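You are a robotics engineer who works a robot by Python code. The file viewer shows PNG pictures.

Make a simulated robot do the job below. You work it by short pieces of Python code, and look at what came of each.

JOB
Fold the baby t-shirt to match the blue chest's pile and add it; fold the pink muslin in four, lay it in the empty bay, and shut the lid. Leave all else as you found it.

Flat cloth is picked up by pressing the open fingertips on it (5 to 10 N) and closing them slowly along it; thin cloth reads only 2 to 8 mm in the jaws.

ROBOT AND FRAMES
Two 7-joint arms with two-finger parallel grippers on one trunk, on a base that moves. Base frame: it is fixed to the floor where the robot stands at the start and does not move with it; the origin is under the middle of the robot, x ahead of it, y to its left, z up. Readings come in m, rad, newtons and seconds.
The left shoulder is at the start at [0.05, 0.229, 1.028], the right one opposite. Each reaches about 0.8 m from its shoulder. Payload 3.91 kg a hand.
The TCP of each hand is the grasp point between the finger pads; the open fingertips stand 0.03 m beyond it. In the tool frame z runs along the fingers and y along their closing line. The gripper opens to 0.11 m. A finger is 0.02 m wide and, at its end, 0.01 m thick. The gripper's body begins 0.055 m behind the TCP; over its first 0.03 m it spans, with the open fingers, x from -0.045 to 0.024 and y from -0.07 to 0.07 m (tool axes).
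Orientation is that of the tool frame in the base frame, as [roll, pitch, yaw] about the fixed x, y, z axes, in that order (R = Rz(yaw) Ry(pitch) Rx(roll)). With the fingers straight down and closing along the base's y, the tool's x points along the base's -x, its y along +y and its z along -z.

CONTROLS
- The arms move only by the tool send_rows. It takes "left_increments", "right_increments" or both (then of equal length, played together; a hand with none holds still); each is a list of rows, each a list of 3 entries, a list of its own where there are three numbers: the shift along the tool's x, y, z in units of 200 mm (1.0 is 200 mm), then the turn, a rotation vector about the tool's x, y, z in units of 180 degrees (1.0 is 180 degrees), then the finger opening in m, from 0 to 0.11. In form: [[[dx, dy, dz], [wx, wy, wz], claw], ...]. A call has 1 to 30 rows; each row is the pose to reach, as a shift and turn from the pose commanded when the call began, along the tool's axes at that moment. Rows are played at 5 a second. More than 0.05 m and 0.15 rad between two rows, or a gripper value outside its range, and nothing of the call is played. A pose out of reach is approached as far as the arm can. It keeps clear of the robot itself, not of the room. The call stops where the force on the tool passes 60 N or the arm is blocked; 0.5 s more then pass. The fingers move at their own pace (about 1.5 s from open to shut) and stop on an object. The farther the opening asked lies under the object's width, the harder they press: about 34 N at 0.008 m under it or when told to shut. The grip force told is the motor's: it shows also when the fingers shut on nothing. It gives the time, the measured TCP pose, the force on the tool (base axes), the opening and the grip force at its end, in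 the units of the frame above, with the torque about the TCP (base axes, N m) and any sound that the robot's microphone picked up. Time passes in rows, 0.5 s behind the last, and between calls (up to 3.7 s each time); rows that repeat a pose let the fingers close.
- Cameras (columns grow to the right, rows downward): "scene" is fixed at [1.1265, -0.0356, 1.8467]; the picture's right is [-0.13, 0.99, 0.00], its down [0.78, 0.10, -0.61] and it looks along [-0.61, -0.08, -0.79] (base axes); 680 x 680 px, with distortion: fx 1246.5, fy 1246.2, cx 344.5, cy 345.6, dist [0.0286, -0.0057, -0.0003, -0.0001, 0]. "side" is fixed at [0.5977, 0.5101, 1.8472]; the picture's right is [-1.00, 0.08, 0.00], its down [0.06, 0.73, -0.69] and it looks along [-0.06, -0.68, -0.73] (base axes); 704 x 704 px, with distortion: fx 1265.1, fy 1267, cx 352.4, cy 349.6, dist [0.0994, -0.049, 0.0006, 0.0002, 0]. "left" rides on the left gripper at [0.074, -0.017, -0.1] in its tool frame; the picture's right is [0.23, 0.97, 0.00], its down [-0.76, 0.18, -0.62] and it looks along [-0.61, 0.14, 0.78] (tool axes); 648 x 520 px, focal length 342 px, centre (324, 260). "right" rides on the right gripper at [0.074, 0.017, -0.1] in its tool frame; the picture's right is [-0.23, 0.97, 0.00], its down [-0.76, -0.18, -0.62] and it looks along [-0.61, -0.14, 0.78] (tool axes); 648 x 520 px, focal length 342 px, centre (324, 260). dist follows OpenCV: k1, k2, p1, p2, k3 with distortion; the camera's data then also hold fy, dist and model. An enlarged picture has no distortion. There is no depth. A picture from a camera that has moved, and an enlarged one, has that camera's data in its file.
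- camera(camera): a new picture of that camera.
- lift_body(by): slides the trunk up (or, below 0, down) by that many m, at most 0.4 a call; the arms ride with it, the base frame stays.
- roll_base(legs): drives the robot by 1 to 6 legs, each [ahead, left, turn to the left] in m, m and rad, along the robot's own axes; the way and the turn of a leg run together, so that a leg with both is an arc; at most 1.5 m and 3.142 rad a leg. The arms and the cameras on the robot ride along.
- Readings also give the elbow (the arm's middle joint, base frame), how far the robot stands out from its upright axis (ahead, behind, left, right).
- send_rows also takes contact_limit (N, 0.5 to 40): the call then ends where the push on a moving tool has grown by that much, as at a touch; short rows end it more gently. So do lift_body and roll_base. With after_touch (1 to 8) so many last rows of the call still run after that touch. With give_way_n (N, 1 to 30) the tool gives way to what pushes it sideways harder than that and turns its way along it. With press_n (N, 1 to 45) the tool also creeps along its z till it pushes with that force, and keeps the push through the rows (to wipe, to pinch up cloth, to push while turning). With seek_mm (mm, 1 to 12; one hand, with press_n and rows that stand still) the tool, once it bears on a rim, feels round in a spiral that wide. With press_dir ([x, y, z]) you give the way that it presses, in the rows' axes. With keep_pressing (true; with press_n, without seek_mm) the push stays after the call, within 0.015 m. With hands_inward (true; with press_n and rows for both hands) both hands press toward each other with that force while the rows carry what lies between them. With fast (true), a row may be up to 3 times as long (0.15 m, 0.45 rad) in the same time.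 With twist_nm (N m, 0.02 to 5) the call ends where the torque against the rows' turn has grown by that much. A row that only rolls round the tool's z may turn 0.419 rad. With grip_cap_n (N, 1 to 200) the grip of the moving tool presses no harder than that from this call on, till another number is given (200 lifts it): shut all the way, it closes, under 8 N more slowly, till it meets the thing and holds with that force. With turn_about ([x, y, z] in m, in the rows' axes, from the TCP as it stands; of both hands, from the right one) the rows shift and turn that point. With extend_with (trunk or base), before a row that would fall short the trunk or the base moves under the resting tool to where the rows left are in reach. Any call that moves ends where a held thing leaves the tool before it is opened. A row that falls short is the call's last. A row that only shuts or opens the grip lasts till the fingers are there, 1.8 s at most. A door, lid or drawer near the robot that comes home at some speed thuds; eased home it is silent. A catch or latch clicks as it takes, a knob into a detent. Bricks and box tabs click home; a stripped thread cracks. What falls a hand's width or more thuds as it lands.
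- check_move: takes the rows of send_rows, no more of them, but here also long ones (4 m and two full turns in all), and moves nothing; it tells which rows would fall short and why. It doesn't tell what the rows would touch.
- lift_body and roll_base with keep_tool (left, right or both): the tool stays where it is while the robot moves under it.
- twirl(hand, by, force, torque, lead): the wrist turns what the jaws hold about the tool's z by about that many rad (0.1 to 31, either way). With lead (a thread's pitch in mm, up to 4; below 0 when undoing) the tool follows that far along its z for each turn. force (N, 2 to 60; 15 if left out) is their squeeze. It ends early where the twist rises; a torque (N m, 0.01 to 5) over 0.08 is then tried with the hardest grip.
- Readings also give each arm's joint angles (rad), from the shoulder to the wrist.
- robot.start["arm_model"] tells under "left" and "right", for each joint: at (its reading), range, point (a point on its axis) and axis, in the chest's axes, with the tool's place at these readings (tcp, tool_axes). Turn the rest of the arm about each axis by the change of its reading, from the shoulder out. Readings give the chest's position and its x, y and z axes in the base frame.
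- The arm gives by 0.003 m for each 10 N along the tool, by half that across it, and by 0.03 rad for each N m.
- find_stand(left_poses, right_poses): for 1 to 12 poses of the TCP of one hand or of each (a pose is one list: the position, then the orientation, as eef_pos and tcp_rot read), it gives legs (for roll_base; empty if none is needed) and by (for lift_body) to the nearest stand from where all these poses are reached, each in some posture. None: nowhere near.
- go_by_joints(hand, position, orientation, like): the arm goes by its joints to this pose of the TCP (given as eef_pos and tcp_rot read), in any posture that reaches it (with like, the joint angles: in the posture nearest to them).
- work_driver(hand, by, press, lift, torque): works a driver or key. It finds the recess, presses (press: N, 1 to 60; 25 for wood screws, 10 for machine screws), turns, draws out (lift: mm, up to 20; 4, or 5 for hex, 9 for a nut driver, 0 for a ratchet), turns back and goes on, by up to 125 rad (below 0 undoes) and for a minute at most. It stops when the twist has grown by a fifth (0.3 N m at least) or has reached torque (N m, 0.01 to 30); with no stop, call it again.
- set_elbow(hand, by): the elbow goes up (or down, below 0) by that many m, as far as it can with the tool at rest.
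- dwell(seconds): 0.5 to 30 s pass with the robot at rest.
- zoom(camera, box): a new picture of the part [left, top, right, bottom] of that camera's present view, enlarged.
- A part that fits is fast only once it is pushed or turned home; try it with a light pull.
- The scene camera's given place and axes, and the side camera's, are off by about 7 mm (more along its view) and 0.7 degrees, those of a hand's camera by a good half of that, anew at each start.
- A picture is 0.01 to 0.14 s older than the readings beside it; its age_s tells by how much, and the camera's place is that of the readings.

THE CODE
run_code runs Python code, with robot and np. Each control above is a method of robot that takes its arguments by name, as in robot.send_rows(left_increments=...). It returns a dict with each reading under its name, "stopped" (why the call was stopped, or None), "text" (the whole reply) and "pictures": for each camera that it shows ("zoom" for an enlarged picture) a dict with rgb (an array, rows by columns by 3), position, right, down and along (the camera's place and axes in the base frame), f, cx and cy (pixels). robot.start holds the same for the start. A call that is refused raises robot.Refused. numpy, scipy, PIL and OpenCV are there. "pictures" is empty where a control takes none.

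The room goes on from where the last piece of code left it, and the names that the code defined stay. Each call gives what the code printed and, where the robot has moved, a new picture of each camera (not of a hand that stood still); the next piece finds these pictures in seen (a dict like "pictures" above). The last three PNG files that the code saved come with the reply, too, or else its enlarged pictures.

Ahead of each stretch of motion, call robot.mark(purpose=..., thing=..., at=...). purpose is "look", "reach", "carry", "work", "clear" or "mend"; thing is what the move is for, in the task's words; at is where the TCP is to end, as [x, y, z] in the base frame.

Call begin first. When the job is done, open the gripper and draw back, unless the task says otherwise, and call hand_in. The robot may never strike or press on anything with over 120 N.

Request:
begin()

```text
The code runs in /workdir/runs/start0.
clock: 0.0
left_eef_pos: [0.4174, 0.0354, 1.0985]
left_tcp_rot: [3.138, 0.009, 3.141]
left_ft_force: [0.0, 0.0, 0.0]
left_wrist_torque: [0.0, 0.0, 0.0]
left_width: 0.11
left_finger_force: 0.1
left_joint angles: [2.337, 0.272, -1.782, 1.415, -0.857, 1.703, -2.03]
left_elbow: [0.2721, 0.2928, 1.235]
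right_eef_pos: [0.3778, -0.293, 1.164]
right_tcp_rot: [-3.138, 0.005, 3.14]
right_ft_force: [0.0, 0.0, 0.0]
right_wrist_torque: [0.0, 0.0, 0.0]
right_width: 0.11
right_finger_force: 0.1
right_joint angles: [-0.25, 2.419, 0.74, 1.538, -0.735, 1.843, -2.615]
right_elbow: [0.1239, -0.424, 1.2579]
trunk travel left (down, up): [-0.248, 0.255]
robot x, y, heading: [0.0037, -0.0017, -0.001]
stands out: [0.46, 0.3, 0.36, 0.5]
chest position: [-0.0001, 0.0001, 1.0276]
chest axes: [[1.0, 0.0, 0.0], [0.0, 1.0, 0.0], [0.0, 0.0, 1.0]]
at 0 s; pictures: scene, right, left, side
```

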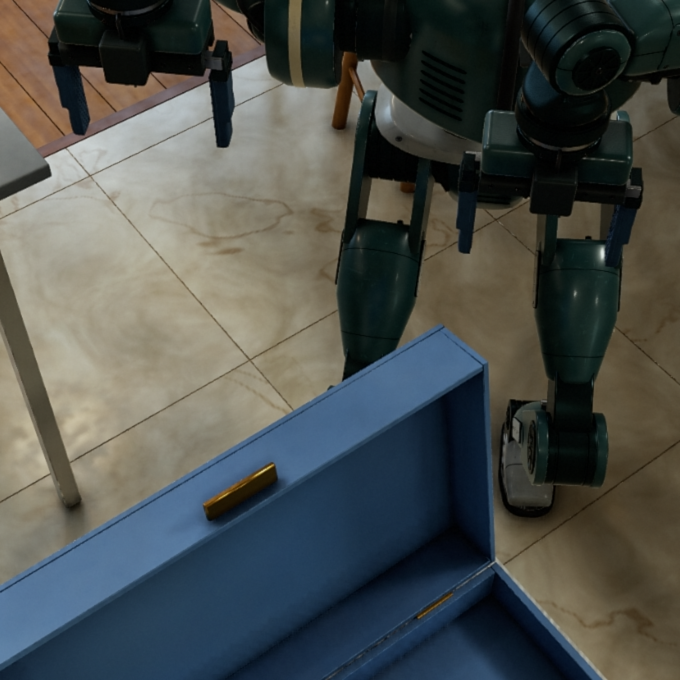

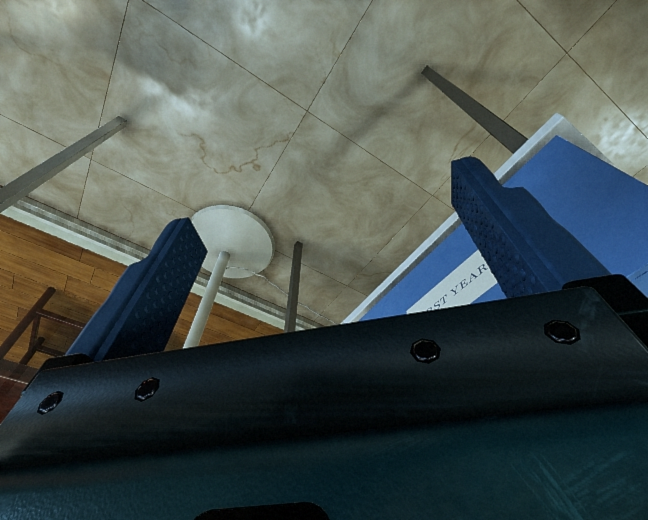

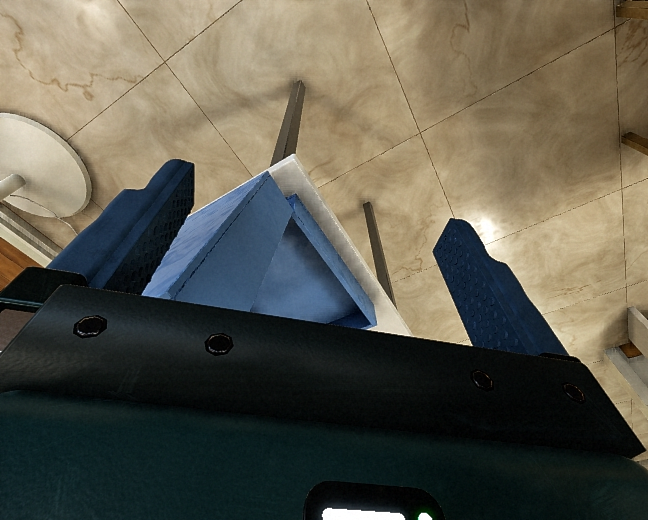

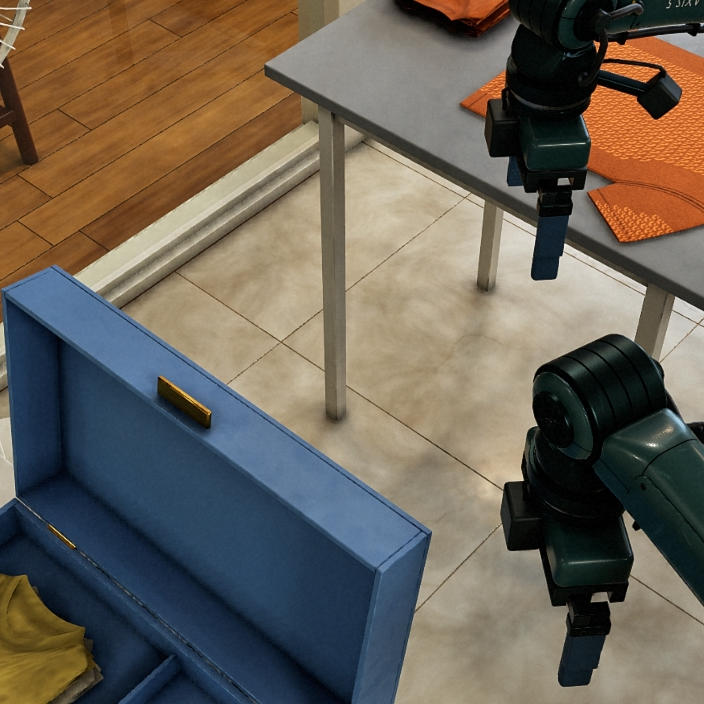

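```python
s=robot.start
for k,v in s.items():
    if k=='pictures':
        for c,p in v.items():
            print(c,{kk:(vv if kk!='rgb' else vv.shape) for kk,vv in p.items()})
    else:
        print(k,':',v)
print([m for m in dir(robot) if not m.startswith('_')])
```

```text
stopped : None
text : clock: 0.0
left_eef_pos: [0.4174, 0.0354, 1.0985]
left_tcp_rot: [3.138, 0.009, 3.141]
left_ft_force: [0.0, 0.0, 0.0]
left_wrist_torque: [0.0, 0.0, 0.0]
left_width: 0.11
left_finger_force: 0.1
left_joint angles: [2.337, 0.272, -1.782, 1.415, -0.857, 1.703, -2.03]
left_elbow: [0.2721, 0.2928, 1.235]
right_eef_pos: [0.3778, -0.293, 1.164]
right_tcp_rot: [-3.138, 0.005, 3.14]
right_ft_force: [0.0, 0.0, 0.0]
right_wrist_torque: [0.0, 0.0, 0.0]
right_width: 0.11
right_finger_force: 0.1
right_joint angles: [-0.25, 2.419, 0.74, 1.538, -0.735, 1.843, -2.615]
right_elbow: [0.1239, -0.424, 1.2579]
trunk travel left (down, up): [-0.248, 0.255]
robot x, y, heading: [0.0037, -0.0017, -0.001]
stands out: [0.46, 0.3, 0.36, 0.5]
chest position: [-0.0001, 0.0001, 1.0276]
chest axes: [[1.0, 0.0, 0.0], [0.0, 1.0, 0.0], [0.0, 0.0, 1.0]]
clock : 0.0
left_eef_pos : [0.4174, 0.0354, 1.0985]
left_tcp_rot : [3.138, 0.009, 3.141]
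left_ft_force : [0.0, 0.0, 0.0]
left_wrist_torque : [0.0, 0.0, 0.0]
left_width : 0.11
left_finger_force : 0.1
left_joint angles : [2.337, 0.272, -1.782, 1.415, -0.857, 1.703, -2.03]
left_elbow : [0.2721, 0.2928, 1.235]
right_eef_pos : [0.3778, -0.293, 1.164]
right_tcp_rot : [-3.138, 0.005, 3.14]
right_ft_force : [0.0, 0.0, 0.0]
right_wrist_torque : [0.0, 0.0, 0.0]
right_width : 0.11
right_finger_force : 0.1
right_joint angles : [-0.25, 2.419, 0.74, 1.538, -0.735, 1.843, -2.615]
right_elbow : [0.1239, -0.424, 1.2579]
trunk travel left (down, up) : [-0.248, 0.255]
robot x, y, heading : [0.0037, -0.0017, -0.001]
stands out : [0.46, 0.3, 0.36, 0.5]
chest position : [-0.0001, 0.0001, 1.0276]
chest axes : [[1.0, 0.0, 0.0], [0.0, 1.0, 0.0], [0.0, 0.0, 1.0]]
scene {'position': array([ 1.1265, -0.0356,  1.8467]), 'right': array([-0.1292,  0.9916,  0.    ]), 'down': array([ 0.7837,  0.1021, -0.6126]), 'along': array([-0.6075, -0.0792, -0.7904]), 'f': 1246.5, 'cx': 344.5, 'cy': 345.6, 'fy': 1246.2, 'dist': array([ 0.0286, -0.0057, -0.0003, -0.0001,  0.    ]), 'model': 'radial', 'age_s': 0.113, 'rgb': (680, 680, 3)}
right {'position': array([ 0.3039, -0.2749,  1.2645]), 'right': array([ 0.231 ,  0.9729, -0.0016]), 'down': array([ 0.757 , -0.1788,  0.6285]), 'along': array([ 0.6112, -0.1464, -0.7778]), 'f': 341.6, 'cx': 324.0, 'cy': 260.0, 'age_s': 0.041, 'rgb': (520, 648, 3)}
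left {'position': array([0.3435, 0.019 , 1.1984]), 'right': array([-0.2258,  0.9742,  0.0012]), 'down': array([0.7562, 0.1745, 0.6306]), 'along': array([ 0.6142,  0.1433, -0.7761]), 'f': 341.6, 'cx': 324.0, 'cy': 260.0, 'age_s': 0.028, 'rgb': (520, 648, 3)}
side {'position': array([0.5977, 0.5101, 1.8472]), 'right': array([-0.9964,  0.0847,  0.    ]), 'down': array([ 0.0617,  0.7254, -0.6855]), 'along': array([-0.0581, -0.6831, -0.7281]), 'f': 1265.1, 'cx': 352.4, 'cy': 349.6, 'fy': 1267.0, 'dist': array([ 0.0994, -0.049 ,  0.0006,  0.0002,  0.    ]), 'model': 'radial', 'age_s': 0.067, 'rgb': (704, 704, 3)}
arm_model : {'left': {'at': [2.33734, 0.27157, -1.7825, 1.41529, -0.85713, 1.70414, -2.03017], 'range': [[-1.15192, 2.96706], [-0.40143, 2.56563], [-2.56563, 2.56563], [0.03491, 2.51327], [-2.86234, 2.86234], [-2.00713, 2.00713], [-3.00197, 3.00197]], 'point': [[0.05, 0.1646, 0.0], [0.05, 0.229, 0.0], [0.1145, 0.254, 0.0621], [0.2718, 0.2933, 0.2078], [0.3265, 0.2162, 0.2337], [0.4159, 0.0349, 0.261], [0.4164, 0.0351, 0.206]], 'axis': [[0.0, -1.0, 0.0], [-0.6937, 0.0, 0.7203], [-0.6939, -0.2683, -0.6682], [0.6376, 0.2024, -0.7433], [-0.4381, 0.8889, -0.1338], [0.8964, 0.4432, 0.0089], [-0.0084, -0.0032, 1.0]], 'slides': [False, False, False, False, False, False, False], 'tcp': [0.4175, 0.0355, 0.071], 'tool_axes': [[-1.0, 0.0003, -0.0084], [0.0003, 1.0, 0.0032], [0.0084, 0.0032, -1.0]]}, 'right': {'at': [-0.25028, 2.41868, 0.73932, 1.53833, -0.73426, 1.84342, -2.61415], 'range': [[-1.15192, 2.96706], [-0.40143, 2.56563], [-2.56563, 2.56563], [0.03491, 2.51327], [-2.86234, 2.86234], [-2.00713, 2.00713], [-3.00197, 3.00197]], 'point': [[0.05, -0.1646, 0.0], [0.05, -0.229, 0.0], [0.0673, -0.2905, 0.0676], [0.1241, -0.424, 0.2302], [0.2072, -0.3911, 0.2707], [0.3769, -0.2925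, 0.3262], [0.3772, -0.2927, 0.2712]], 'axis': [[0.0, -1.0, 0.0], [-0.9688, 0.0, 0.2477], [0.1858, -0.6616, 0.7265], [-0.5317, 0.5541, 0.6406], [0.8319, 0.4835, 0.2723], [-0.5011, 0.8654, -0.0056], [0.0056, -0.0032, -1.0]], 'slides': [False, False, False, False, False, False, False], 'tcp': [0.3779, -0.2931, 0.1362], 'tool_axes': [[-1.0, 0.0026, -0.0056], [0.0026, 1.0, -0.0032], [0.0056, -0.0032, -1.0]]}}
['Refused', 'start']
at 0 s; pictures: none, as the robot has not moved
```

```python
import cv2, numpy as np
from PIL import Image
from scipy.spatial.transform import Rotation as Rot
np.set_printoptions(precision=4,suppress=True,linewidth=150)
def KD(p):
    K=np.array([[p['f'],0,p['cx']],[0,p.get('fy',p['f']),p['cy']],[0,0,1.]])
    d=p.get('dist',None)
    d=np.zeros(5) if d is None else np.array(d,float)
    return K,d
def ray(p,u,v):
    K,d=KD(p)
    n=cv2.undistortPoints(np.array([[[u,v]]],float),K,d)[0,0]
    r=n[0]*np.array(p['right'])+n[1]*np.array(p['down'])+np.array(p['along'])
    return np.array(p['position'],float),r/np.linalg.norm(r)
def onz(p,u,v,z):
    o,r=ray(p,u,v); return o+r*(z-o[2])/r[2]
def proj(p,X):
    X=np.atleast_2d(np.array(X,float))
    R=np.array([p['right'],p['down'],p['along']]); K,d=KD(p)
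    Y=(X-np.array(p['position']))@R.T
    uv,_=cv2.projectPoints(Y,np.zeros(3),np.zeros(3),K,d)
    return uv[:,0,:]
def tri(*obs):
    A=np.zeros((3,3));b=np.zeros(3);rs=[]
    for p,u,v in obs:
        o,r=ray(p,u,v);M=np.eye(3)-np.outer(r,r);A+=M;b+=M@o;rs.append((o,M))
    X=np.linalg.solve(A,b)
    return X,[round(float(np.linalg.norm(M@(X-o))),4) for o,M in rs]
def save(p,name,box=None,s=1):
    im=Image.fromarray(p['rgb'] if isinstance(p,dict) else p)
    if box: im=im.crop(box)
    if s!=1: im=im.resize((int(im.width*s),int(im.height*s)),Image.LANCZOS)
    im.save(name)
P0=robot.start['pictures']
sc,sd,L,R=P0['scene'],P0['side'],P0['left'],P0['right']
print('lid corner near left', tri((sc,443,325),(sd,431,532)))
print('lid corner', tri((sc,488,363),(sd,378,570)))
print('clasp', tri((sc,275,463),(sd,211,412)), tri((sc,204,505),(sd,158,376)))
print('table corner',tri((sc,50,165),(sd,265,66)))
print('table leg foot',onz(sc,70,503,0),onz(sd,335,418,0), onz(R,120,120,0))
print('leg2',onz(sd,486,290,0))
print('chest table legs',onz(L,300,82,0),onz(L,367,203,0),onz(R,427,68,0),onz(R,298,243,0))
print('lamp',onz(R,232,240,0.02), onz(L,30,165,0.02))
print('chest table corner',tri((L,294,154),(R,558,114)))
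print('lid hinge corner',tri((sc,495,561),(L,292,196)))
```

```text
lid corner near left (array([ 0.4913, -0.0376,  1.0595]), [0.001, 0.001])
lid corner (array([0.535 , 0.0004, 1.0721]), [0.0013, 0.0013])
clasp (array([ 0.6537, -0.1476,  1.0848]), [0.0003, 0.0003]) (array([ 0.6955, -0.1906,  1.0848]), [0.0013, 0.0013])
table corner (array([ 0.5948, -0.2881,  1.3067]), [0.0005, 0.0005])
table leg foot [ 0.1043 -0.6407  0.    ] [ 0.4985 -1.0474  0.    ] [ 0.5032 -1.0745  0.    ]
leg2 [ 0.1568 -1.3699  0.    ]
chest table legs [0.5995 0.0016 0.    ] [0.9686 0.3411 0.    ] [0.5893 0.0016 0.    ] [ 1.1729 -0.6056  0.    ]
lamp [ 1.0753 -0.8832  0.02  ] [ 1.0836 -0.9011  0.02  ]
chest table corner (array([0.527 , 0.0207, 0.7461]), [0.0022, 0.0022])
lid hinge corner (array([0.5601, 0.0296, 0.8062]), [0.0021, 0.0021])
at 0 s; pictures: none, as the robot has not moved
```

```python
for z in (0.72,0.75,0.78,0.8):
    print(z,'tbl corner',onz(sd,265,66,z),'edge',onz(sd,703,298,z),'back edge',onz(sd,366,0,z),'sc corner',onz(sc,50,165,z),onz(sc,0,110,z),onz(sc,0,185,z))
print('leg top side', proj(sd,[[0.4985,-1.0474,z] for z in (0,0.7,0.75,0.8)]))
print('leg sc in side', proj(sd,[[0.1043,-0.6407,z] for z in (0,0.3,0.7,0.75,0.8)]))
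print('leg sc', proj(sc,[[0.1043,-0.6407,z] for z in (0,0.3,0.7,0.75,0.8)]))
print('stool', onz(sc,340,127,0), onz(sc,408,190,0))
print('lid far corner', onz(sd,54,266,1.0595), onz(sd,3,291,1.072))
print('chest table R', onz(R,342,322,0.746), onz(R,612,163,0.746), onz(L,412,335,0.746),onz(L,190,215,0.746))
for n,b in (('side',[400,0,704,304]),('side',[0,480,224,704])):
    r=robot.zoom(camera=n,box=b)
```

```text
0.72 tbl corner [ 0.5912 -1.1561  0.72  ] edge [ 0.0591 -0.5991  0.72  ] back edge [ 0.419  -1.3282  0.72  ] sc corner [ 0.0183 -0.5617  0.72  ] [-0.0746 -0.6559  0.72  ] [ 0.0617 -0.6144  0.72  ]
0.75 tbl corner [ 0.5913 -1.1117  0.75  ] edge [ 0.0734 -0.5696  0.75  ] back edge [ 0.4238 -1.2793  0.75  ] sc corner [ 0.0478 -0.5477  0.75  ] [-0.0426 -0.6393  0.75  ] [ 0.09  -0.599  0.75 ]
0.78 tbl corner [ 0.5915 -1.0674  0.78  ] edge [ 0.0877 -0.54    0.78  ] back edge [ 0.4285 -1.2304  0.78  ] sc corner [ 0.0773 -0.5337  0.78  ] [-0.0106 -0.6228  0.78  ] [ 0.1184 -0.5836  0.78  ]
0.8 tbl corner [ 0.5916 -1.0378  0.8   ] edge [ 0.0973 -0.5204  0.8   ] back edge [ 0.4317 -1.1978  0.8   ] sc corner [ 0.0969 -0.5243  0.8   ] [ 0.0107 -0.6118  0.8   ] [ 0.1373 -0.5733  0.8   ]
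leg top side [[335.0642 418.0108]
 [330.3738 116.4364]
 [329.929   88.3817]
 [329.464   59.1407]]
leg sc in side [[584.8706 586.5127]
 [610.6026 477.8105]
 [656.3533 288.7682]
 [663.355  260.2905]
 [670.7191 230.459 ]]
leg sc [[ 69.9672 503.0021]
 [ 35.5432 401.437 ]
 [-26.8673 218.2952]
 [-36.5315 190.0461]
 [-46.7248 160.2812]]
stool [-0.886  -0.3078  0.    ] [-0.7148 -0.1428  0.    ]
lid far corner [ 0.7956 -0.3554  1.0595] [ 0.834 -0.313  1.072]
chest table R [ 0.8981 -0.3746  0.746 ] [0.6239 0.1174 0.746 ] [0.856  0.3261 0.746 ] [ 0.6609 -0.1188  0.746 ]
at 0 s; pictures: 002_zoom.png, 003_zoom.png
```

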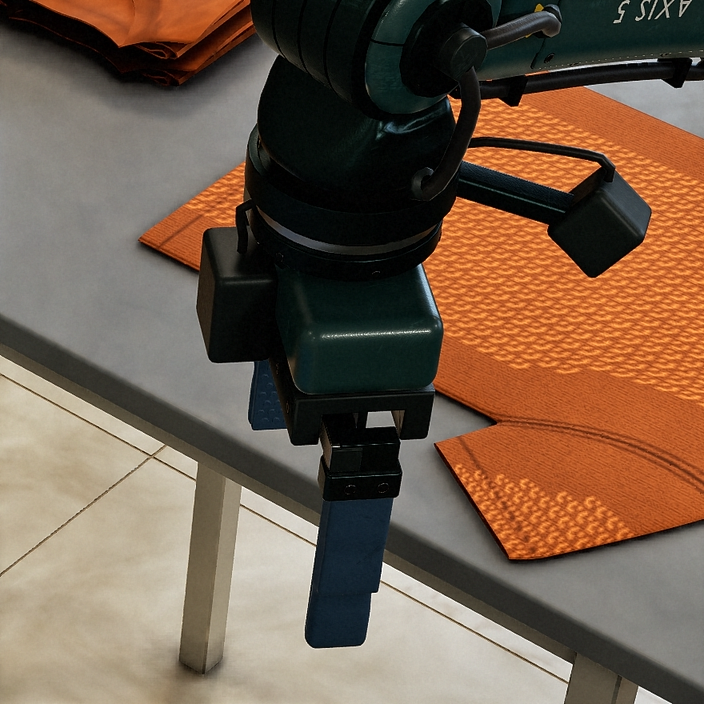

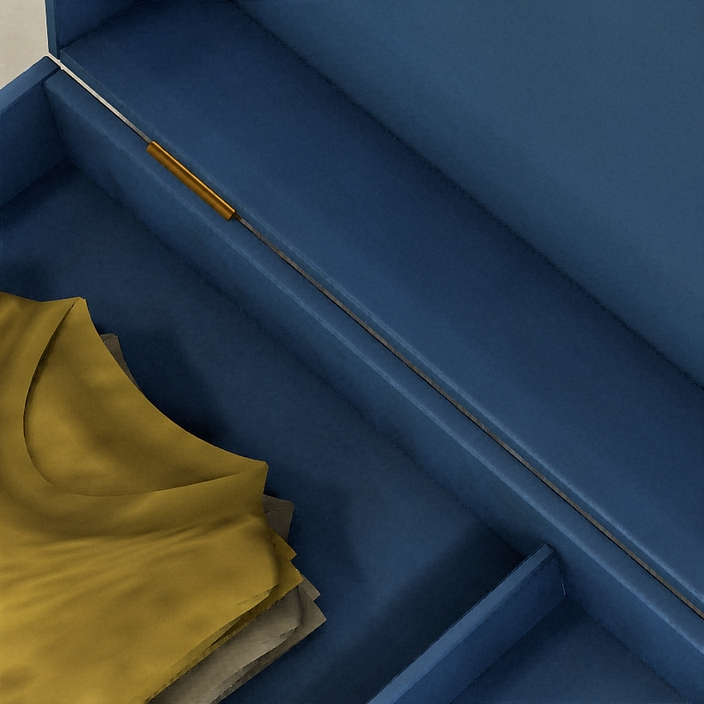

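```python
for z in (0.75,0.78):
    print(z,'hem corner',onz(sd,460,103,z),'sleeve',onz(sd,587,192,z),onz(sd,620,241,z),'pit',onz(sd,614,183,z),'far',onz(sd,650,37,z),onz(sd,703,59,z))
print('left furniture',onz(L,618,10,0),onz(L,624,138,0),onz(L,625,350,0),onz(L,630,310,0), 'wall', onz(L,615,0,0),onz(L,622,330,0))
print('right stool',onz(R,52,290,0),onz(R,40,343,0),'threshold',onz(R,0,195,0),onz(R,330,320,0),onz(sd,80,275,0),onz(sd,350,140,0))
print('floor boundary',onz(sc,50,155,0),onz(sc,260,55,0))
r=robot.zoom(camera='left',box=[448,200,648,460])
r=robot.zoom(camera='right',box=[0,160,360,420])
r=robot.zoom(camera='right',box=[330,90,648,340])
```

```text
0.75 hem corner [ 0.313  -0.9951  0.75  ] sleeve [ 0.1719 -0.7817  0.75  ] [ 0.1503 -0.6814  0.75  ] pit [ 0.1319 -0.797   0.75  ] far [ 0.0006 -1.1348  0.75  ] [-0.0634 -1.0696  0.75  ]
0.78 hem corner [ 0.3208 -0.954   0.78  ] sleeve [ 0.1835 -0.7464  0.78  ] [ 0.1625 -0.6488  0.78  ] pit [ 0.1446 -0.7612  0.78  ] far [ 0.017  -1.0898  0.78  ] [-0.0453 -1.0264  0.78  ]
left furniture [0.2141 0.8467 0.    ] [0.5182 1.1411 0.    ] [1.5529 2.081  0.    ] [1.2609 1.8472 0.    ] wall [0.1967 0.8215 0.    ] [1.4052 1.9282 0.    ]
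right stool [ 1.1694 -1.9171  0.    ] [ 1.5265 -2.2995  0.    ] threshold [ 0.654 -1.736  0.   ] [ 1.7215 -0.5794  0.    ] [ 1.0054 -1.4872  0.    ] [ 0.3983 -1.9018 -0.    ]
floor boundary [-0.7193 -0.906   0.    ] [-1.1003 -0.5204 -0.    ]
at 0 s; pictures: 004_zoom.png, 005_zoom.png, 006_zoom.png
```

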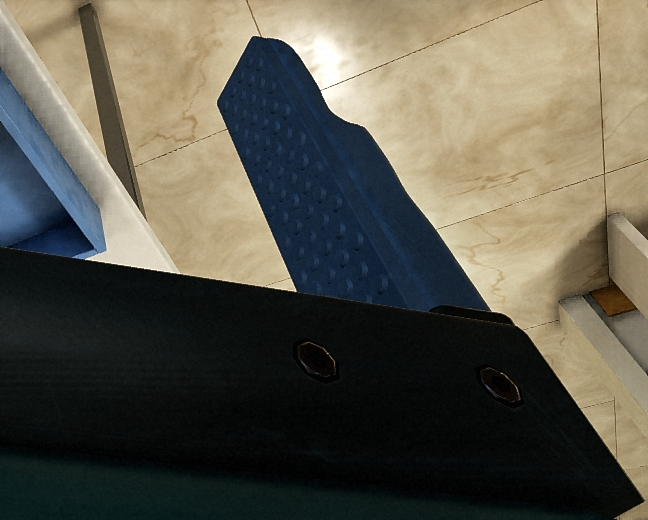

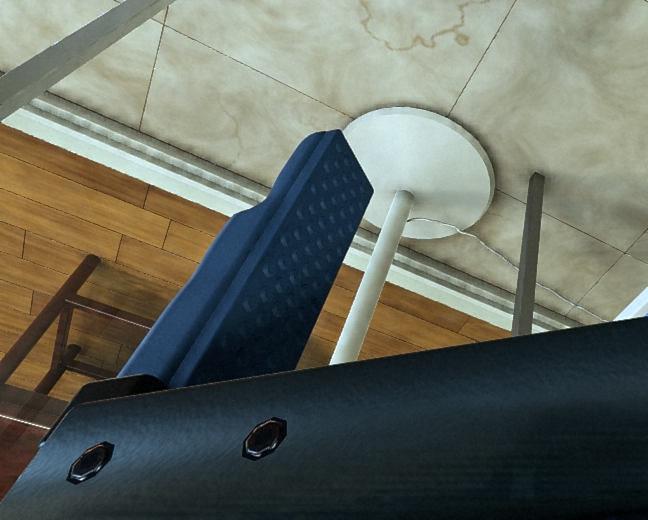

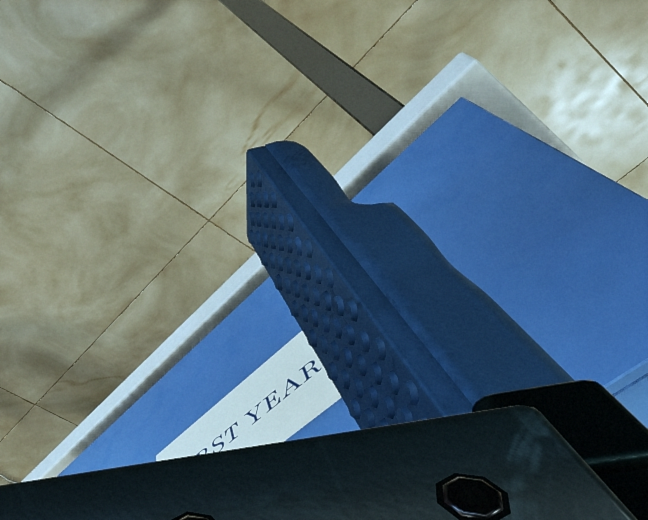

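```python
robot.mark(purpose="reach", thing="way to the front of the blue chest's table", at=[0.281,0.310,1.098])
r=robot.roll_base(legs=[[0,0,0.75]])
print(r['text'])
```

```text
clock: 2.5
left_eef_pos: [0.2812, 0.3105, 1.0985]
left_tcp_rot: [3.138, 0.009, -2.391]
left_ft_force: [0.0, 0.1, 0.0]
left_wrist_torque: [-0.02, 0.01, 0.0]
left_width: 0.11
left_finger_force: 0.0
left_joint angles: [2.337, 0.272, -1.782, 1.415, -0.857, 1.703, -2.03]
left_elbow: [-0.001, 0.4001, 1.2349]
right_eef_pos: [0.4763, 0.0432, 1.1637]
right_tcp_rot: [-3.138, 0.005, -2.395]
right_ft_force: [-0.3, -0.2, -0.3]
right_wrist_torque: [0.03, -0.04, 0.0]
right_width: 0.11
right_finger_force: 0.1
right_joint angles: [-0.25, 2.419, 0.74, 1.538, -0.735, 1.843, -2.615]
right_elbow: [0.38, -0.2249, 1.258]
trunk travel left (down, up): [-0.248, 0.255]
robot x, y, heading: [-0.0008, 0.0014, 0.751]
stands out: [0.46, 0.3, 0.36, 0.5]
chest position: [-0.0, -0.0, 1.0276]
chest axes: [[0.7314, 0.682, 0.0], [-0.682, 0.7314, 0.0001], [0.0001, -0.0001, 1.0]]
at 2 s; pictures: scene, right, left, side
```

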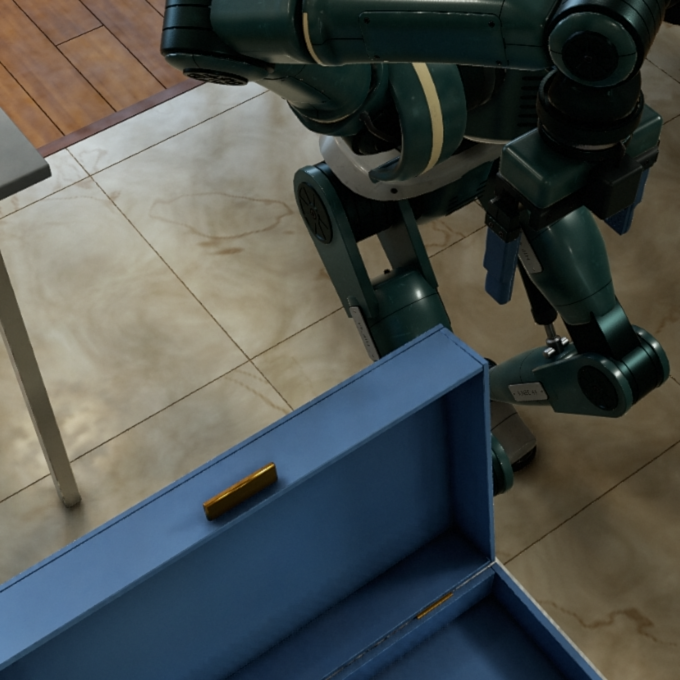

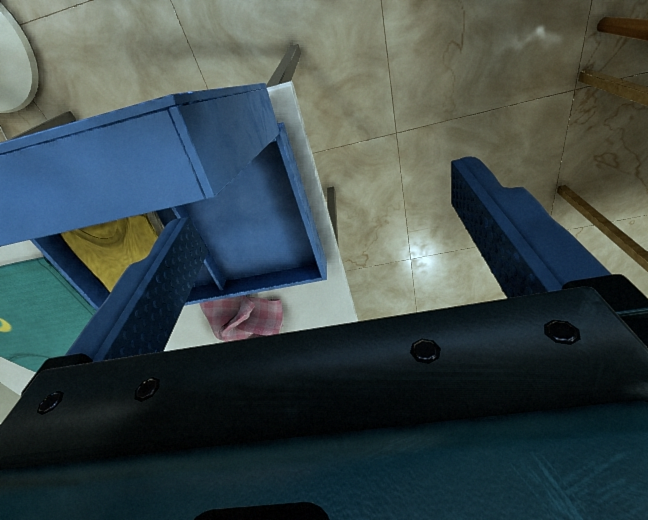

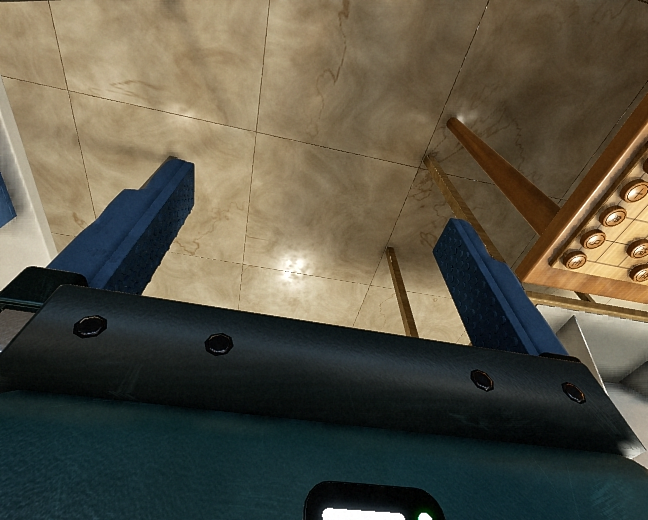

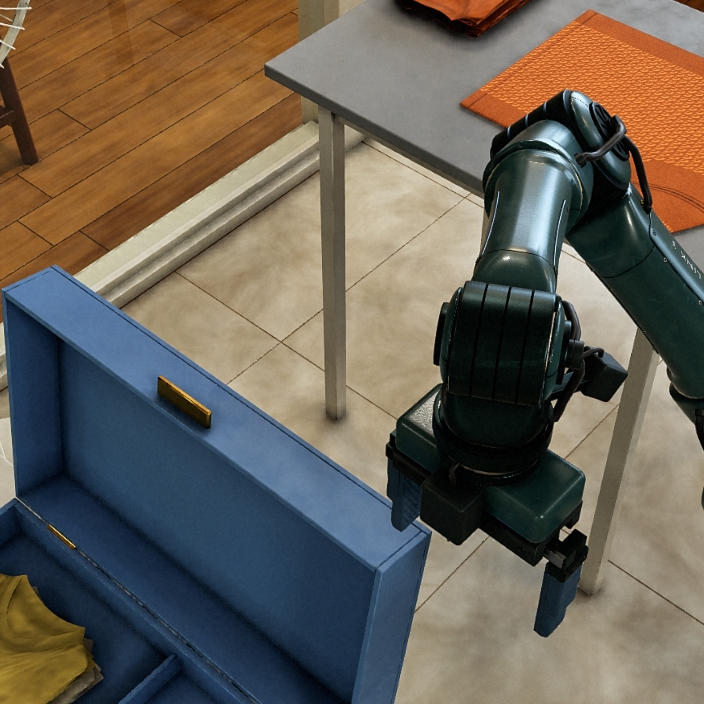

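```python
P1=dict(seen)
R1,L1=P1['right'],P1['left']
th=0.751
def T1(X):
    X=np.array(X,float);c,s=np.cos(th),np.sin(th)
    return np.array([c*X[0]+s*X[1],-s*X[0]+c*X[1],X[2]])
print('table corner',T1(tri((L,294,154),(R,558,114),(R1,291,82))[0]))
print('table edge',T1(onz(R1,358,320,0.746)),T1(onz(L1,0,77,0.746)),T1(onz(L1,57,258,0.746)))
print('legs left',T1(onz(L1,451,122,0)),T1(onz(L1,428,159,0)),T1(onz(L1,390,249,0)))
print('game table corner',T1(onz(L1,514,275,0.7)),T1(onz(L1,514,275,0.5)),T1(onz(L1,647,92,0.7)),T1(onz(L1,647,92,0.5)))
print('muslin',T1(onz(R1,240,318,0.75)),'shirt',T1(onz(R1,45,258,0.75)),T1(onz(R1,30,370,0.75)))
print('chest front corner',T1(onz(R1,327,278,0.806)),T1(onz(R1,283,123,0.806)))
r=robot.zoom(camera='right',box=[160,240,360,380])
r=robot.zoom(camera='right',box=[0,190,240,420])
r=robot.zoom(camera='left',box=[380,80,648,470])
```

```text
table corner [ 0.3965 -0.3442  0.7498]
table edge [ 0.8998 -0.339   0.746 ] [ 0.5154 -0.3371  0.746 ] [ 0.7993 -0.3413  0.746 ]
legs left [0.6052 0.5231 0.    ] [0.7446 0.5007 0.    ] [1.1657 0.5073 0.    ]
game table corner [0.6916 0.4791 0.7   ] [0.8311 0.6641 0.5   ] [0.3573 0.4671 0.7   ] [0.3626 0.6472 0.5   ]
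muslin [ 0.8278 -0.5952  0.75  ] shirt [ 0.5796 -0.8961  0.75  ] [ 0.892  -1.2099  0.75  ]
chest front corner [ 0.7061 -0.3667  0.806 ] [ 0.4287 -0.3611  0.806 ]
at 2 s; pictures: 009_zoom.png, 010_zoom.png, 011_zoom.png
```

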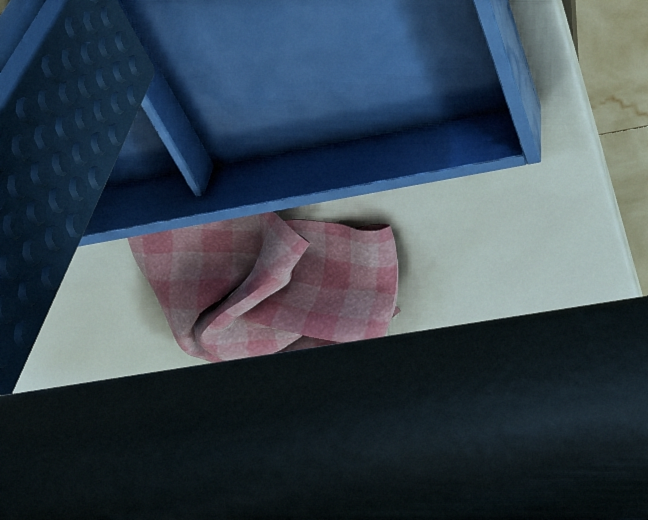

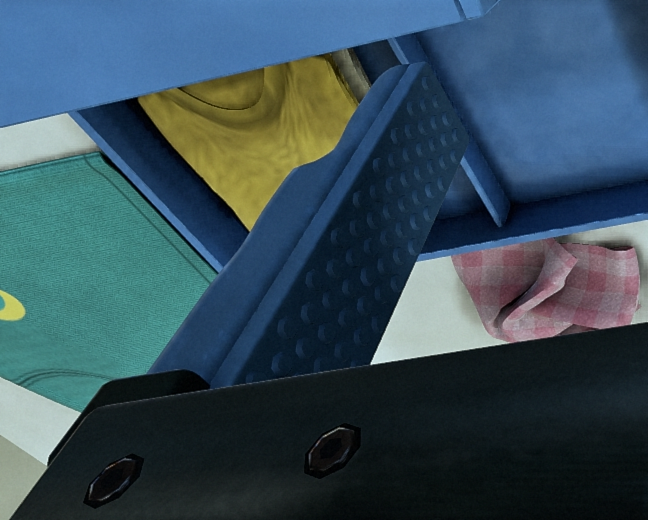

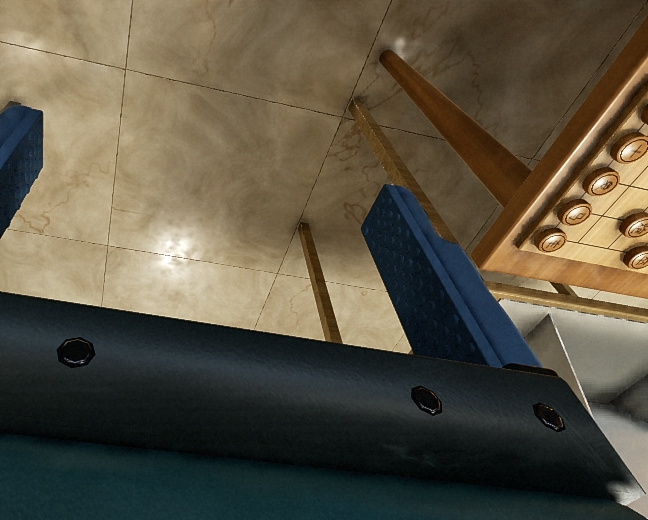

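```python
def B1(X):
    c,s=np.cos(th),np.sin(th);X=np.array(X,float)
    return np.array([c*X[0]-s*X[1],s*X[0]+c*X[1],X[2]])
robot.mark(purpose="reach", thing="way to the front of the blue chest's table", at=B1([0.417+0.55,0.035+0.06,1.098]).round(3).tolist())
r=robot.roll_base(legs=[[0.12,0.06,0],[0.43,0,0]])
print(r['text'])
```

```text
clock: 6.1
left_eef_pos: [0.6392, 0.7302, 1.0989]
left_tcp_rot: [3.138, 0.009, -2.388]
left_ft_force: [-0.1, 0.3, 0.1]
left_wrist_torque: [-0.04, -0.01, 0.0]
left_width: 0.11
left_finger_force: 0.1
left_joint angles: [2.337, 0.271, -1.782, 1.415, -0.857, 1.705, -2.03]
left_elbow: [0.3569, 0.8181, 1.235]
right_eef_pos: [0.8352, 0.4635, 1.164]
right_tcp_rot: [-3.138, 0.005, -2.389]
right_ft_force: [-0.7, 0.1, -0.3]
right_wrist_torque: [-0.02, -0.08, 0.01]
right_width: 0.11
right_finger_force: 0.0
right_joint angles: [-0.251, 2.419, 0.74, 1.538, -0.735, 1.843, -2.615]
right_elbow: [0.7398, 0.195, 1.2581]
trunk travel left (down, up): [-0.248, 0.255]
robot x, y, heading: [0.356, 0.4178, 0.754]
stands out: [0.46, 0.3, 0.36, 0.5]
chest position: [0.3592, 0.4184, 1.0275]
chest axes: [[0.7286, 0.6849, 0.0003], [-0.6849, 0.7286, 0.0], [-0.0002, -0.0002, 1.0]]
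at 6 s; pictures: scene, right, left, side
```

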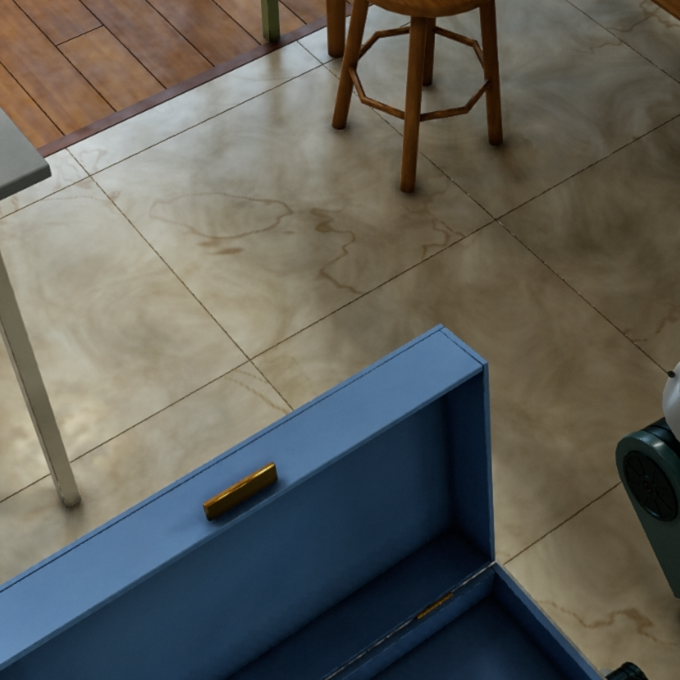

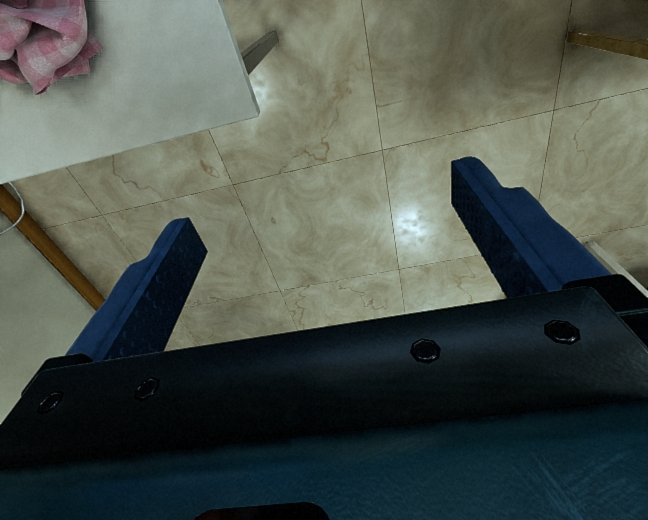

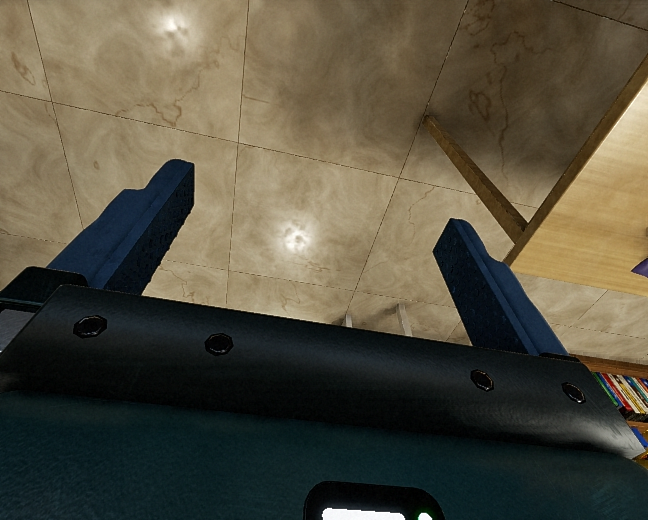

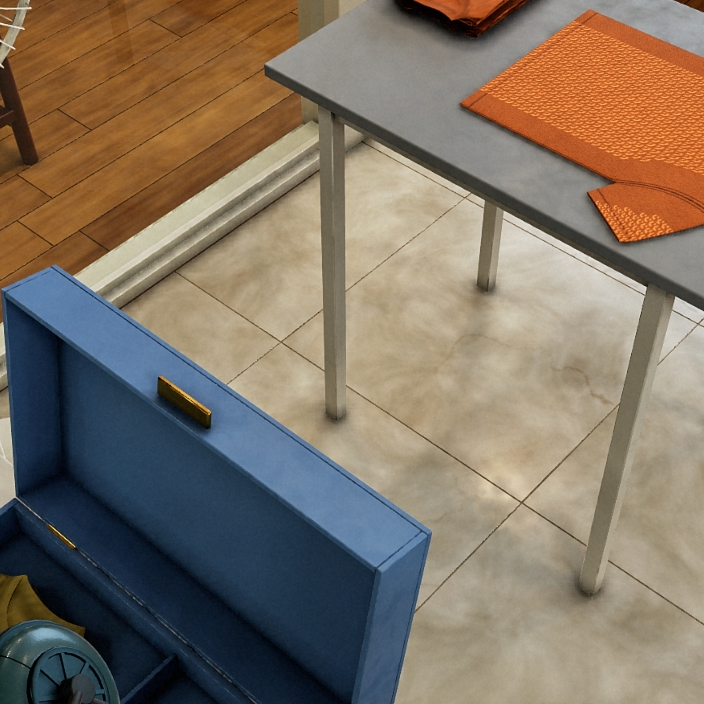

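```python
P2=dict(seen)
R2,L2=P2['right'],P2['left']
print('table front corner',T1(onz(R2,259,116,0.75)),'front edge',T1(onz(R2,0,184,0.75)),'side edge',T1(onz(R2,218,0,0.75)))
print('leg',T1(onz(R2,274,36,0)))
print('wall',T1(onz(R2,10,185,0)),T1(onz(R2,103,298,0)))
print('far furn',T1(onz(R2,590,244,0)),T1(onz(L2,349,314,0)),T1(onz(L2,401,305,0)))
print('left table corner',T1(onz(L2,502,267,0.72)),T1(onz(L2,647,58,0.72)))
print('floor view limit',T1(onz(R2,170,350,0)),T1(onz(R2,330,325,0)),T1(onz(R2,500,298,0)))
print('muslin',T1(onz(R2,102,47,0.755)),T1(onz(R2,38,93,0.755)))
r=robot.zoom(camera='right',box=[0,0,160,128])
```

```text
table front corner [ 0.9762 -0.3399  0.75  ] front edge [ 0.981  -0.7921  0.75  ] side edge [ 0.8387 -0.342   0.75  ]
leg [ 0.9398 -0.3966  0.    ]
wall [ 1.18   -1.5993  0.    ] [ 1.8354 -1.6352  0.    ]
far furn [2.0305 0.7583 0.    ] [2.1609 0.5127 0.    ] [2.036  0.7506 0.    ]
left table corner [1.2117 0.4914 0.72  ] [0.8712 0.4804 0.72  ]
floor view limit [ 2.3193 -1.5168  0.    ] [ 2.3126 -0.5228  0.    ] [2.3032 0.3883 0.    ]
muslin [ 0.8495 -0.505   0.755 ] [ 0.8771 -0.6248  0.755 ]
at 6 s; pictures: 014_zoom.png
```

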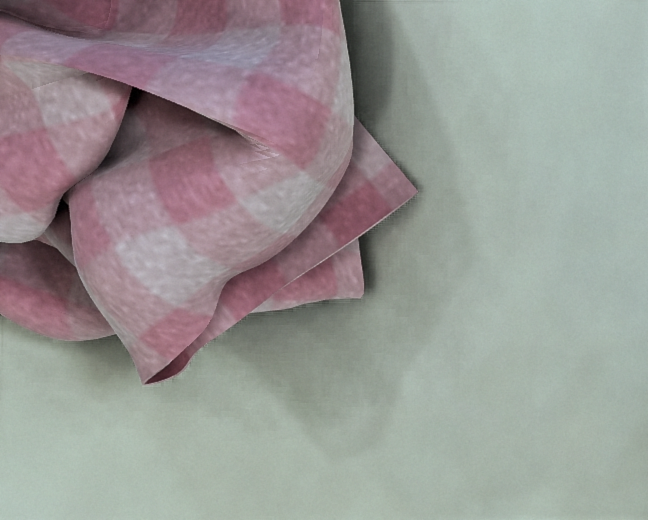

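```python
def rotcam(p,a):
    Rz=Rot.from_euler('z',-a).as_matrix();q=dict(p)
    for k in ('position','right','down','along'): q[k]=Rz@np.array(p[k])
    return q
scb=rotcam(P1['scene'],0.751)
print('left knee',tri((sc,565,445),(scb,622,380)))
print('right hip top',tri((sc,371,93),(scb,302,170)))
print('pelvis screw',tri((sc,400,140),(scb,396,190)))
robot.mark(purpose="reach", thing="stand in front of the baby t-shirt and the blue chest", at=B1([1.5+0.035,-0.34-0.417,1.098]).round(3).tolist())
r=robot.roll_base(legs=[[0.55,0,0],[0.628,0,-np.pi/2]])
print(r['text'])
x,y,h=r['robot x, y, heading'];print(T1([x,y,0]),h-th)
```

```text
left knee (array([0.171 , 0.138 , 0.4208]), [0.0083, 0.0083])
right hip top (array([-0.169 , -0.1681,  0.725 ]), [0.0009, 0.0009])
pelvis screw (array([-0.0399, -0.1169,  0.7647]), [0.0008, 0.0008])
clock: 13.2
left_eef_pos: [1.6299, 0.4934, 1.0986]
left_tcp_rot: [3.138, 0.009, 2.318]
left_ft_force: [0.2, 0.0, 0.2]
left_wrist_torque: [0.0, 0.02, 0.0]
left_width: 0.11
left_finger_force: 0.0
left_joint angles: [2.337, 0.272, -1.782, 1.415, -0.857, 1.705, -2.03]
left_elbow: [1.72, 0.775, 1.2348]
right_eef_pos: [1.3621, 0.299, 1.164]
right_tcp_rot: [-3.138, 0.005, 2.316]
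right_ft_force: [0.4, 0.2, 0.5]
right_wrist_torque: [-0.02, 0.04, 0.0]
right_width: 0.11
right_finger_force: 0.1
right_joint angles: [-0.25, 2.419, 0.74, 1.538, -0.735, 1.843, -2.615]
right_elbow: [1.0941, 0.3961, 1.258]
trunk travel left (down, up): [-0.248, 0.255]
robot x, y, heading: [1.3213, 0.7764, -0.82]
stands out: [0.46, 0.3, 0.36, 0.5]
chest position: [1.3198, 0.7753, 1.0276]
chest axes: [[0.6803, -0.733, 0.0003], [0.733, 0.6803, -0.0001], [-0.0002, 0.0003, 1.0]]
cut short: leg 2
[ 1.4957 -0.3341  0.    ] -1.571
at 13 s; pictures: scene, right, left, side
```

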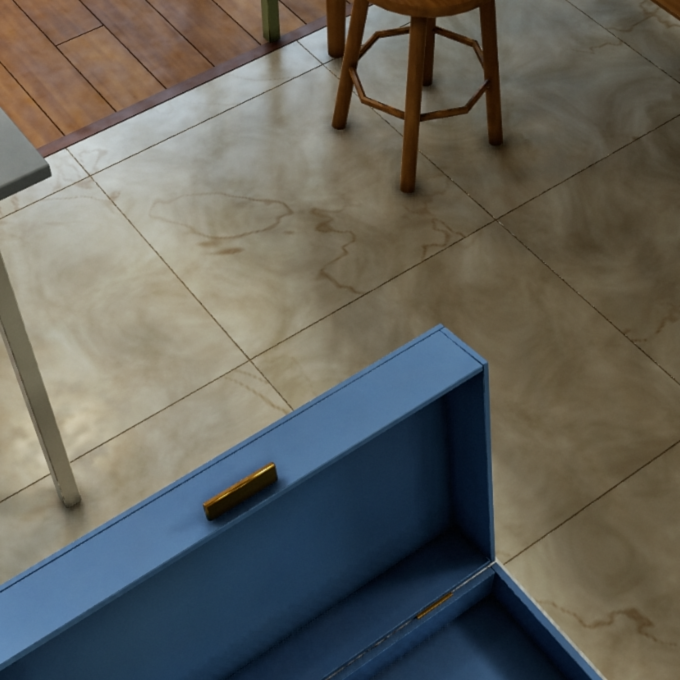

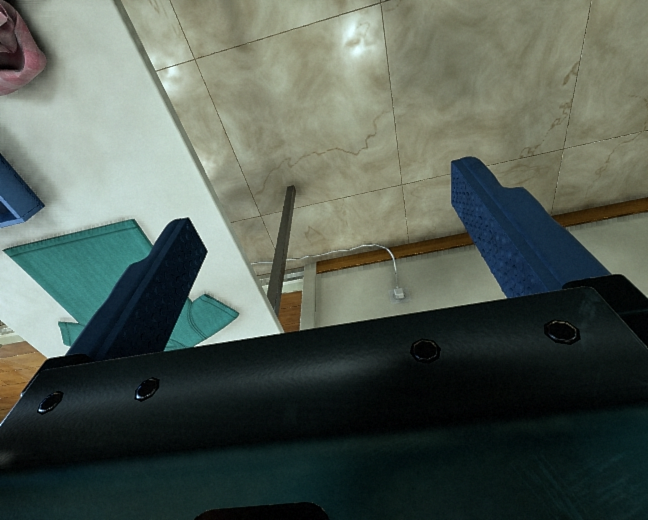

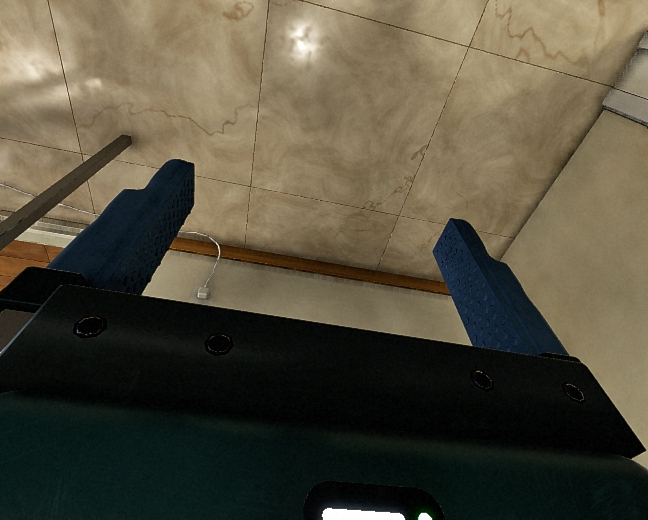

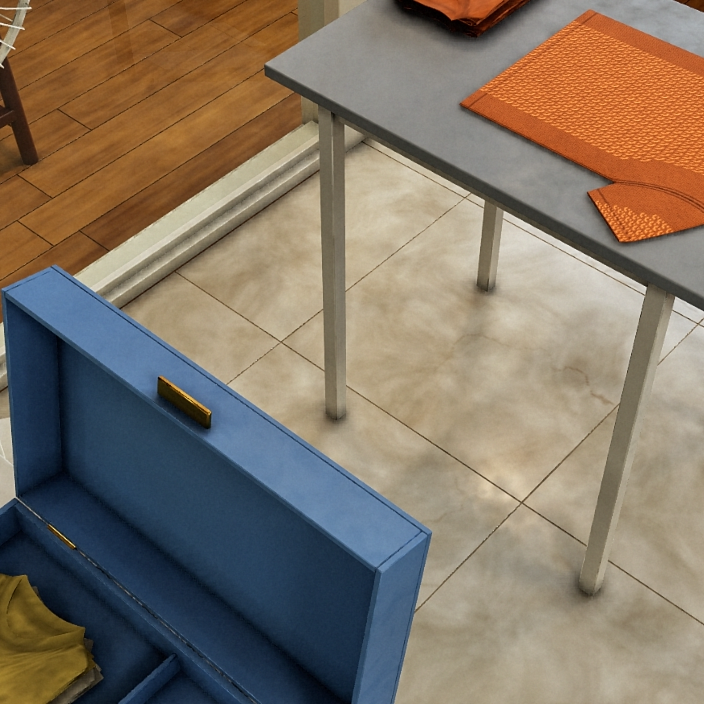

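```python
P3=dict(seen);R3,L3=P3['right'],P3['left']
print(r['stopped'])
# work frame W: origin at table's front right corner (floor level), X into the table, Y to the left
hW=th+np.pi; oW=B1([0.977,-0.341,0]); RW=Rot.from_euler('z',hW).as_matrix()
def W(X): return (np.array(X,float)-oW)@RW
def B(X): return np.array(X,float)@RW.T+oW
def wz(p,u,v,z=0.75): return W(onz(p,u,v,z))
for n,(u,v) in dict(hemN=(134,219),hemF=(3,251),slN1=(205,294),slN2=(239,314),slF1=(58,322),edge1=(119,0),edge2=(283,331),back=(0,318),back2=(47,357)).items(): print(n,wz(R3,u,v))
print('chest corner',wz(R3,44,205),'leg',wz(R3,291,187,0),wz(L3,127,138,0))
print('wall',wz(R3,320,262,0),wz(R3,640,199,0),'side wall',wz(L3,603,110,0),wz(L3,514,237,0),wz(L3,647,30,0))
r=robot.zoom(camera='right',box=[0,190,260,380])
```

```text
None
hemN [0.1615 0.5311 0.75  ]
hemF [0.4444 0.5366 0.75  ]
slN1 [0.1221 0.7309 0.75  ]
slN2 [0.0763 0.8057 0.75  ]
slF1 [0.4869 0.7352 0.75  ]
edge1 [0.0023 0.2525 0.75  ]
edge2 [-0.0009  0.8841  0.75  ]
back [0.6043 0.6933 0.75  ]
back2 [0.6081 0.8427 0.75  ]
chest corner [0.2956 0.47   0.75  ] leg [0.0404 0.887  0.    ] [0.0417 0.9008 0.    ]
wall [0.0205 1.296  0.    ] [-1.3536  1.277   0.    ] side wall [-1.5173  0.4494  0.    ] [-1.52    0.9795  0.    ] [-1.4817  0.2296  0.    ]
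at 13 s; pictures: 017_zoom.png
```

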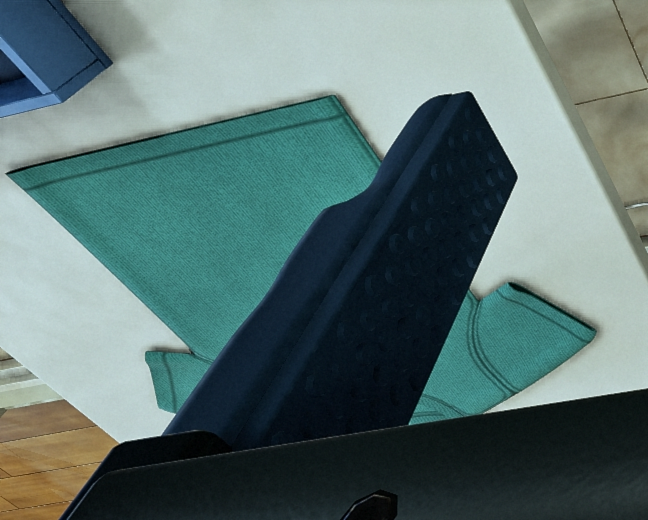

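```python
def baseW(r):
    x,y,h=r['robot x, y, heading'];p=W([x,y,0]);return np.array([p[0],p[1],(h-hW+np.pi)%(2*np.pi)-np.pi])
robot.mark(purpose="reach", thing="stand in front of the baby t-shirt and the blue chest", at=B([-0.22+0.417,0.62+0.035,1.098]).round(3).tolist())
r=robot.roll_base(legs=[[0.328,0,0],[0.47,0,-np.pi/2]])
print(r['text'],r['stopped']);print(baseW(r));last=r
```

```text
clock: 19.3
left_eef_pos: [1.2448, -0.1952, 1.0986]
left_tcp_rot: [3.138, 0.008, 0.749]
left_ft_force: [-0.2, -0.4, 0.3]
left_wrist_torque: [0.06, -0.03, 0.0]
left_width: 0.11
left_finger_force: 0.0
left_joint angles: [2.337, 0.272, -1.782, 1.415, -0.857, 1.703, -2.03]
left_elbow: [1.5269, -0.2849, 1.2349]
right_eef_pos: [1.0502, 0.0721, 1.1638]
right_tcp_rot: [-3.138, 0.005, 0.747]
right_ft_force: [-0.1, -0.4, 0.3]
right_wrist_torque: [0.04, -0.02, 0.01]
right_width: 0.11
right_finger_force: 0.0
right_joint angles: [-0.25, 2.419, 0.74, 1.538, -0.735, 1.843, -2.615]
right_elbow: [1.147, 0.341, 1.2581]
trunk travel left (down, up): [-0.248, 0.255]
robot x, y, heading: [1.5258, 0.1165, -2.395]
stands out: [0.46, 0.3, 0.36, 0.5]
chest position: [1.5263, 0.1151, 1.0273]
chest axes: [[-0.7323, -0.681, 0.0002], [0.681, -0.7323, 0.0], [0.0002, 0.0001, 1.0]]
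cut short: leg 2 None
[-0.2179  0.615  -0.0044]
at 19 s; pictures: scene, right, left, side
```

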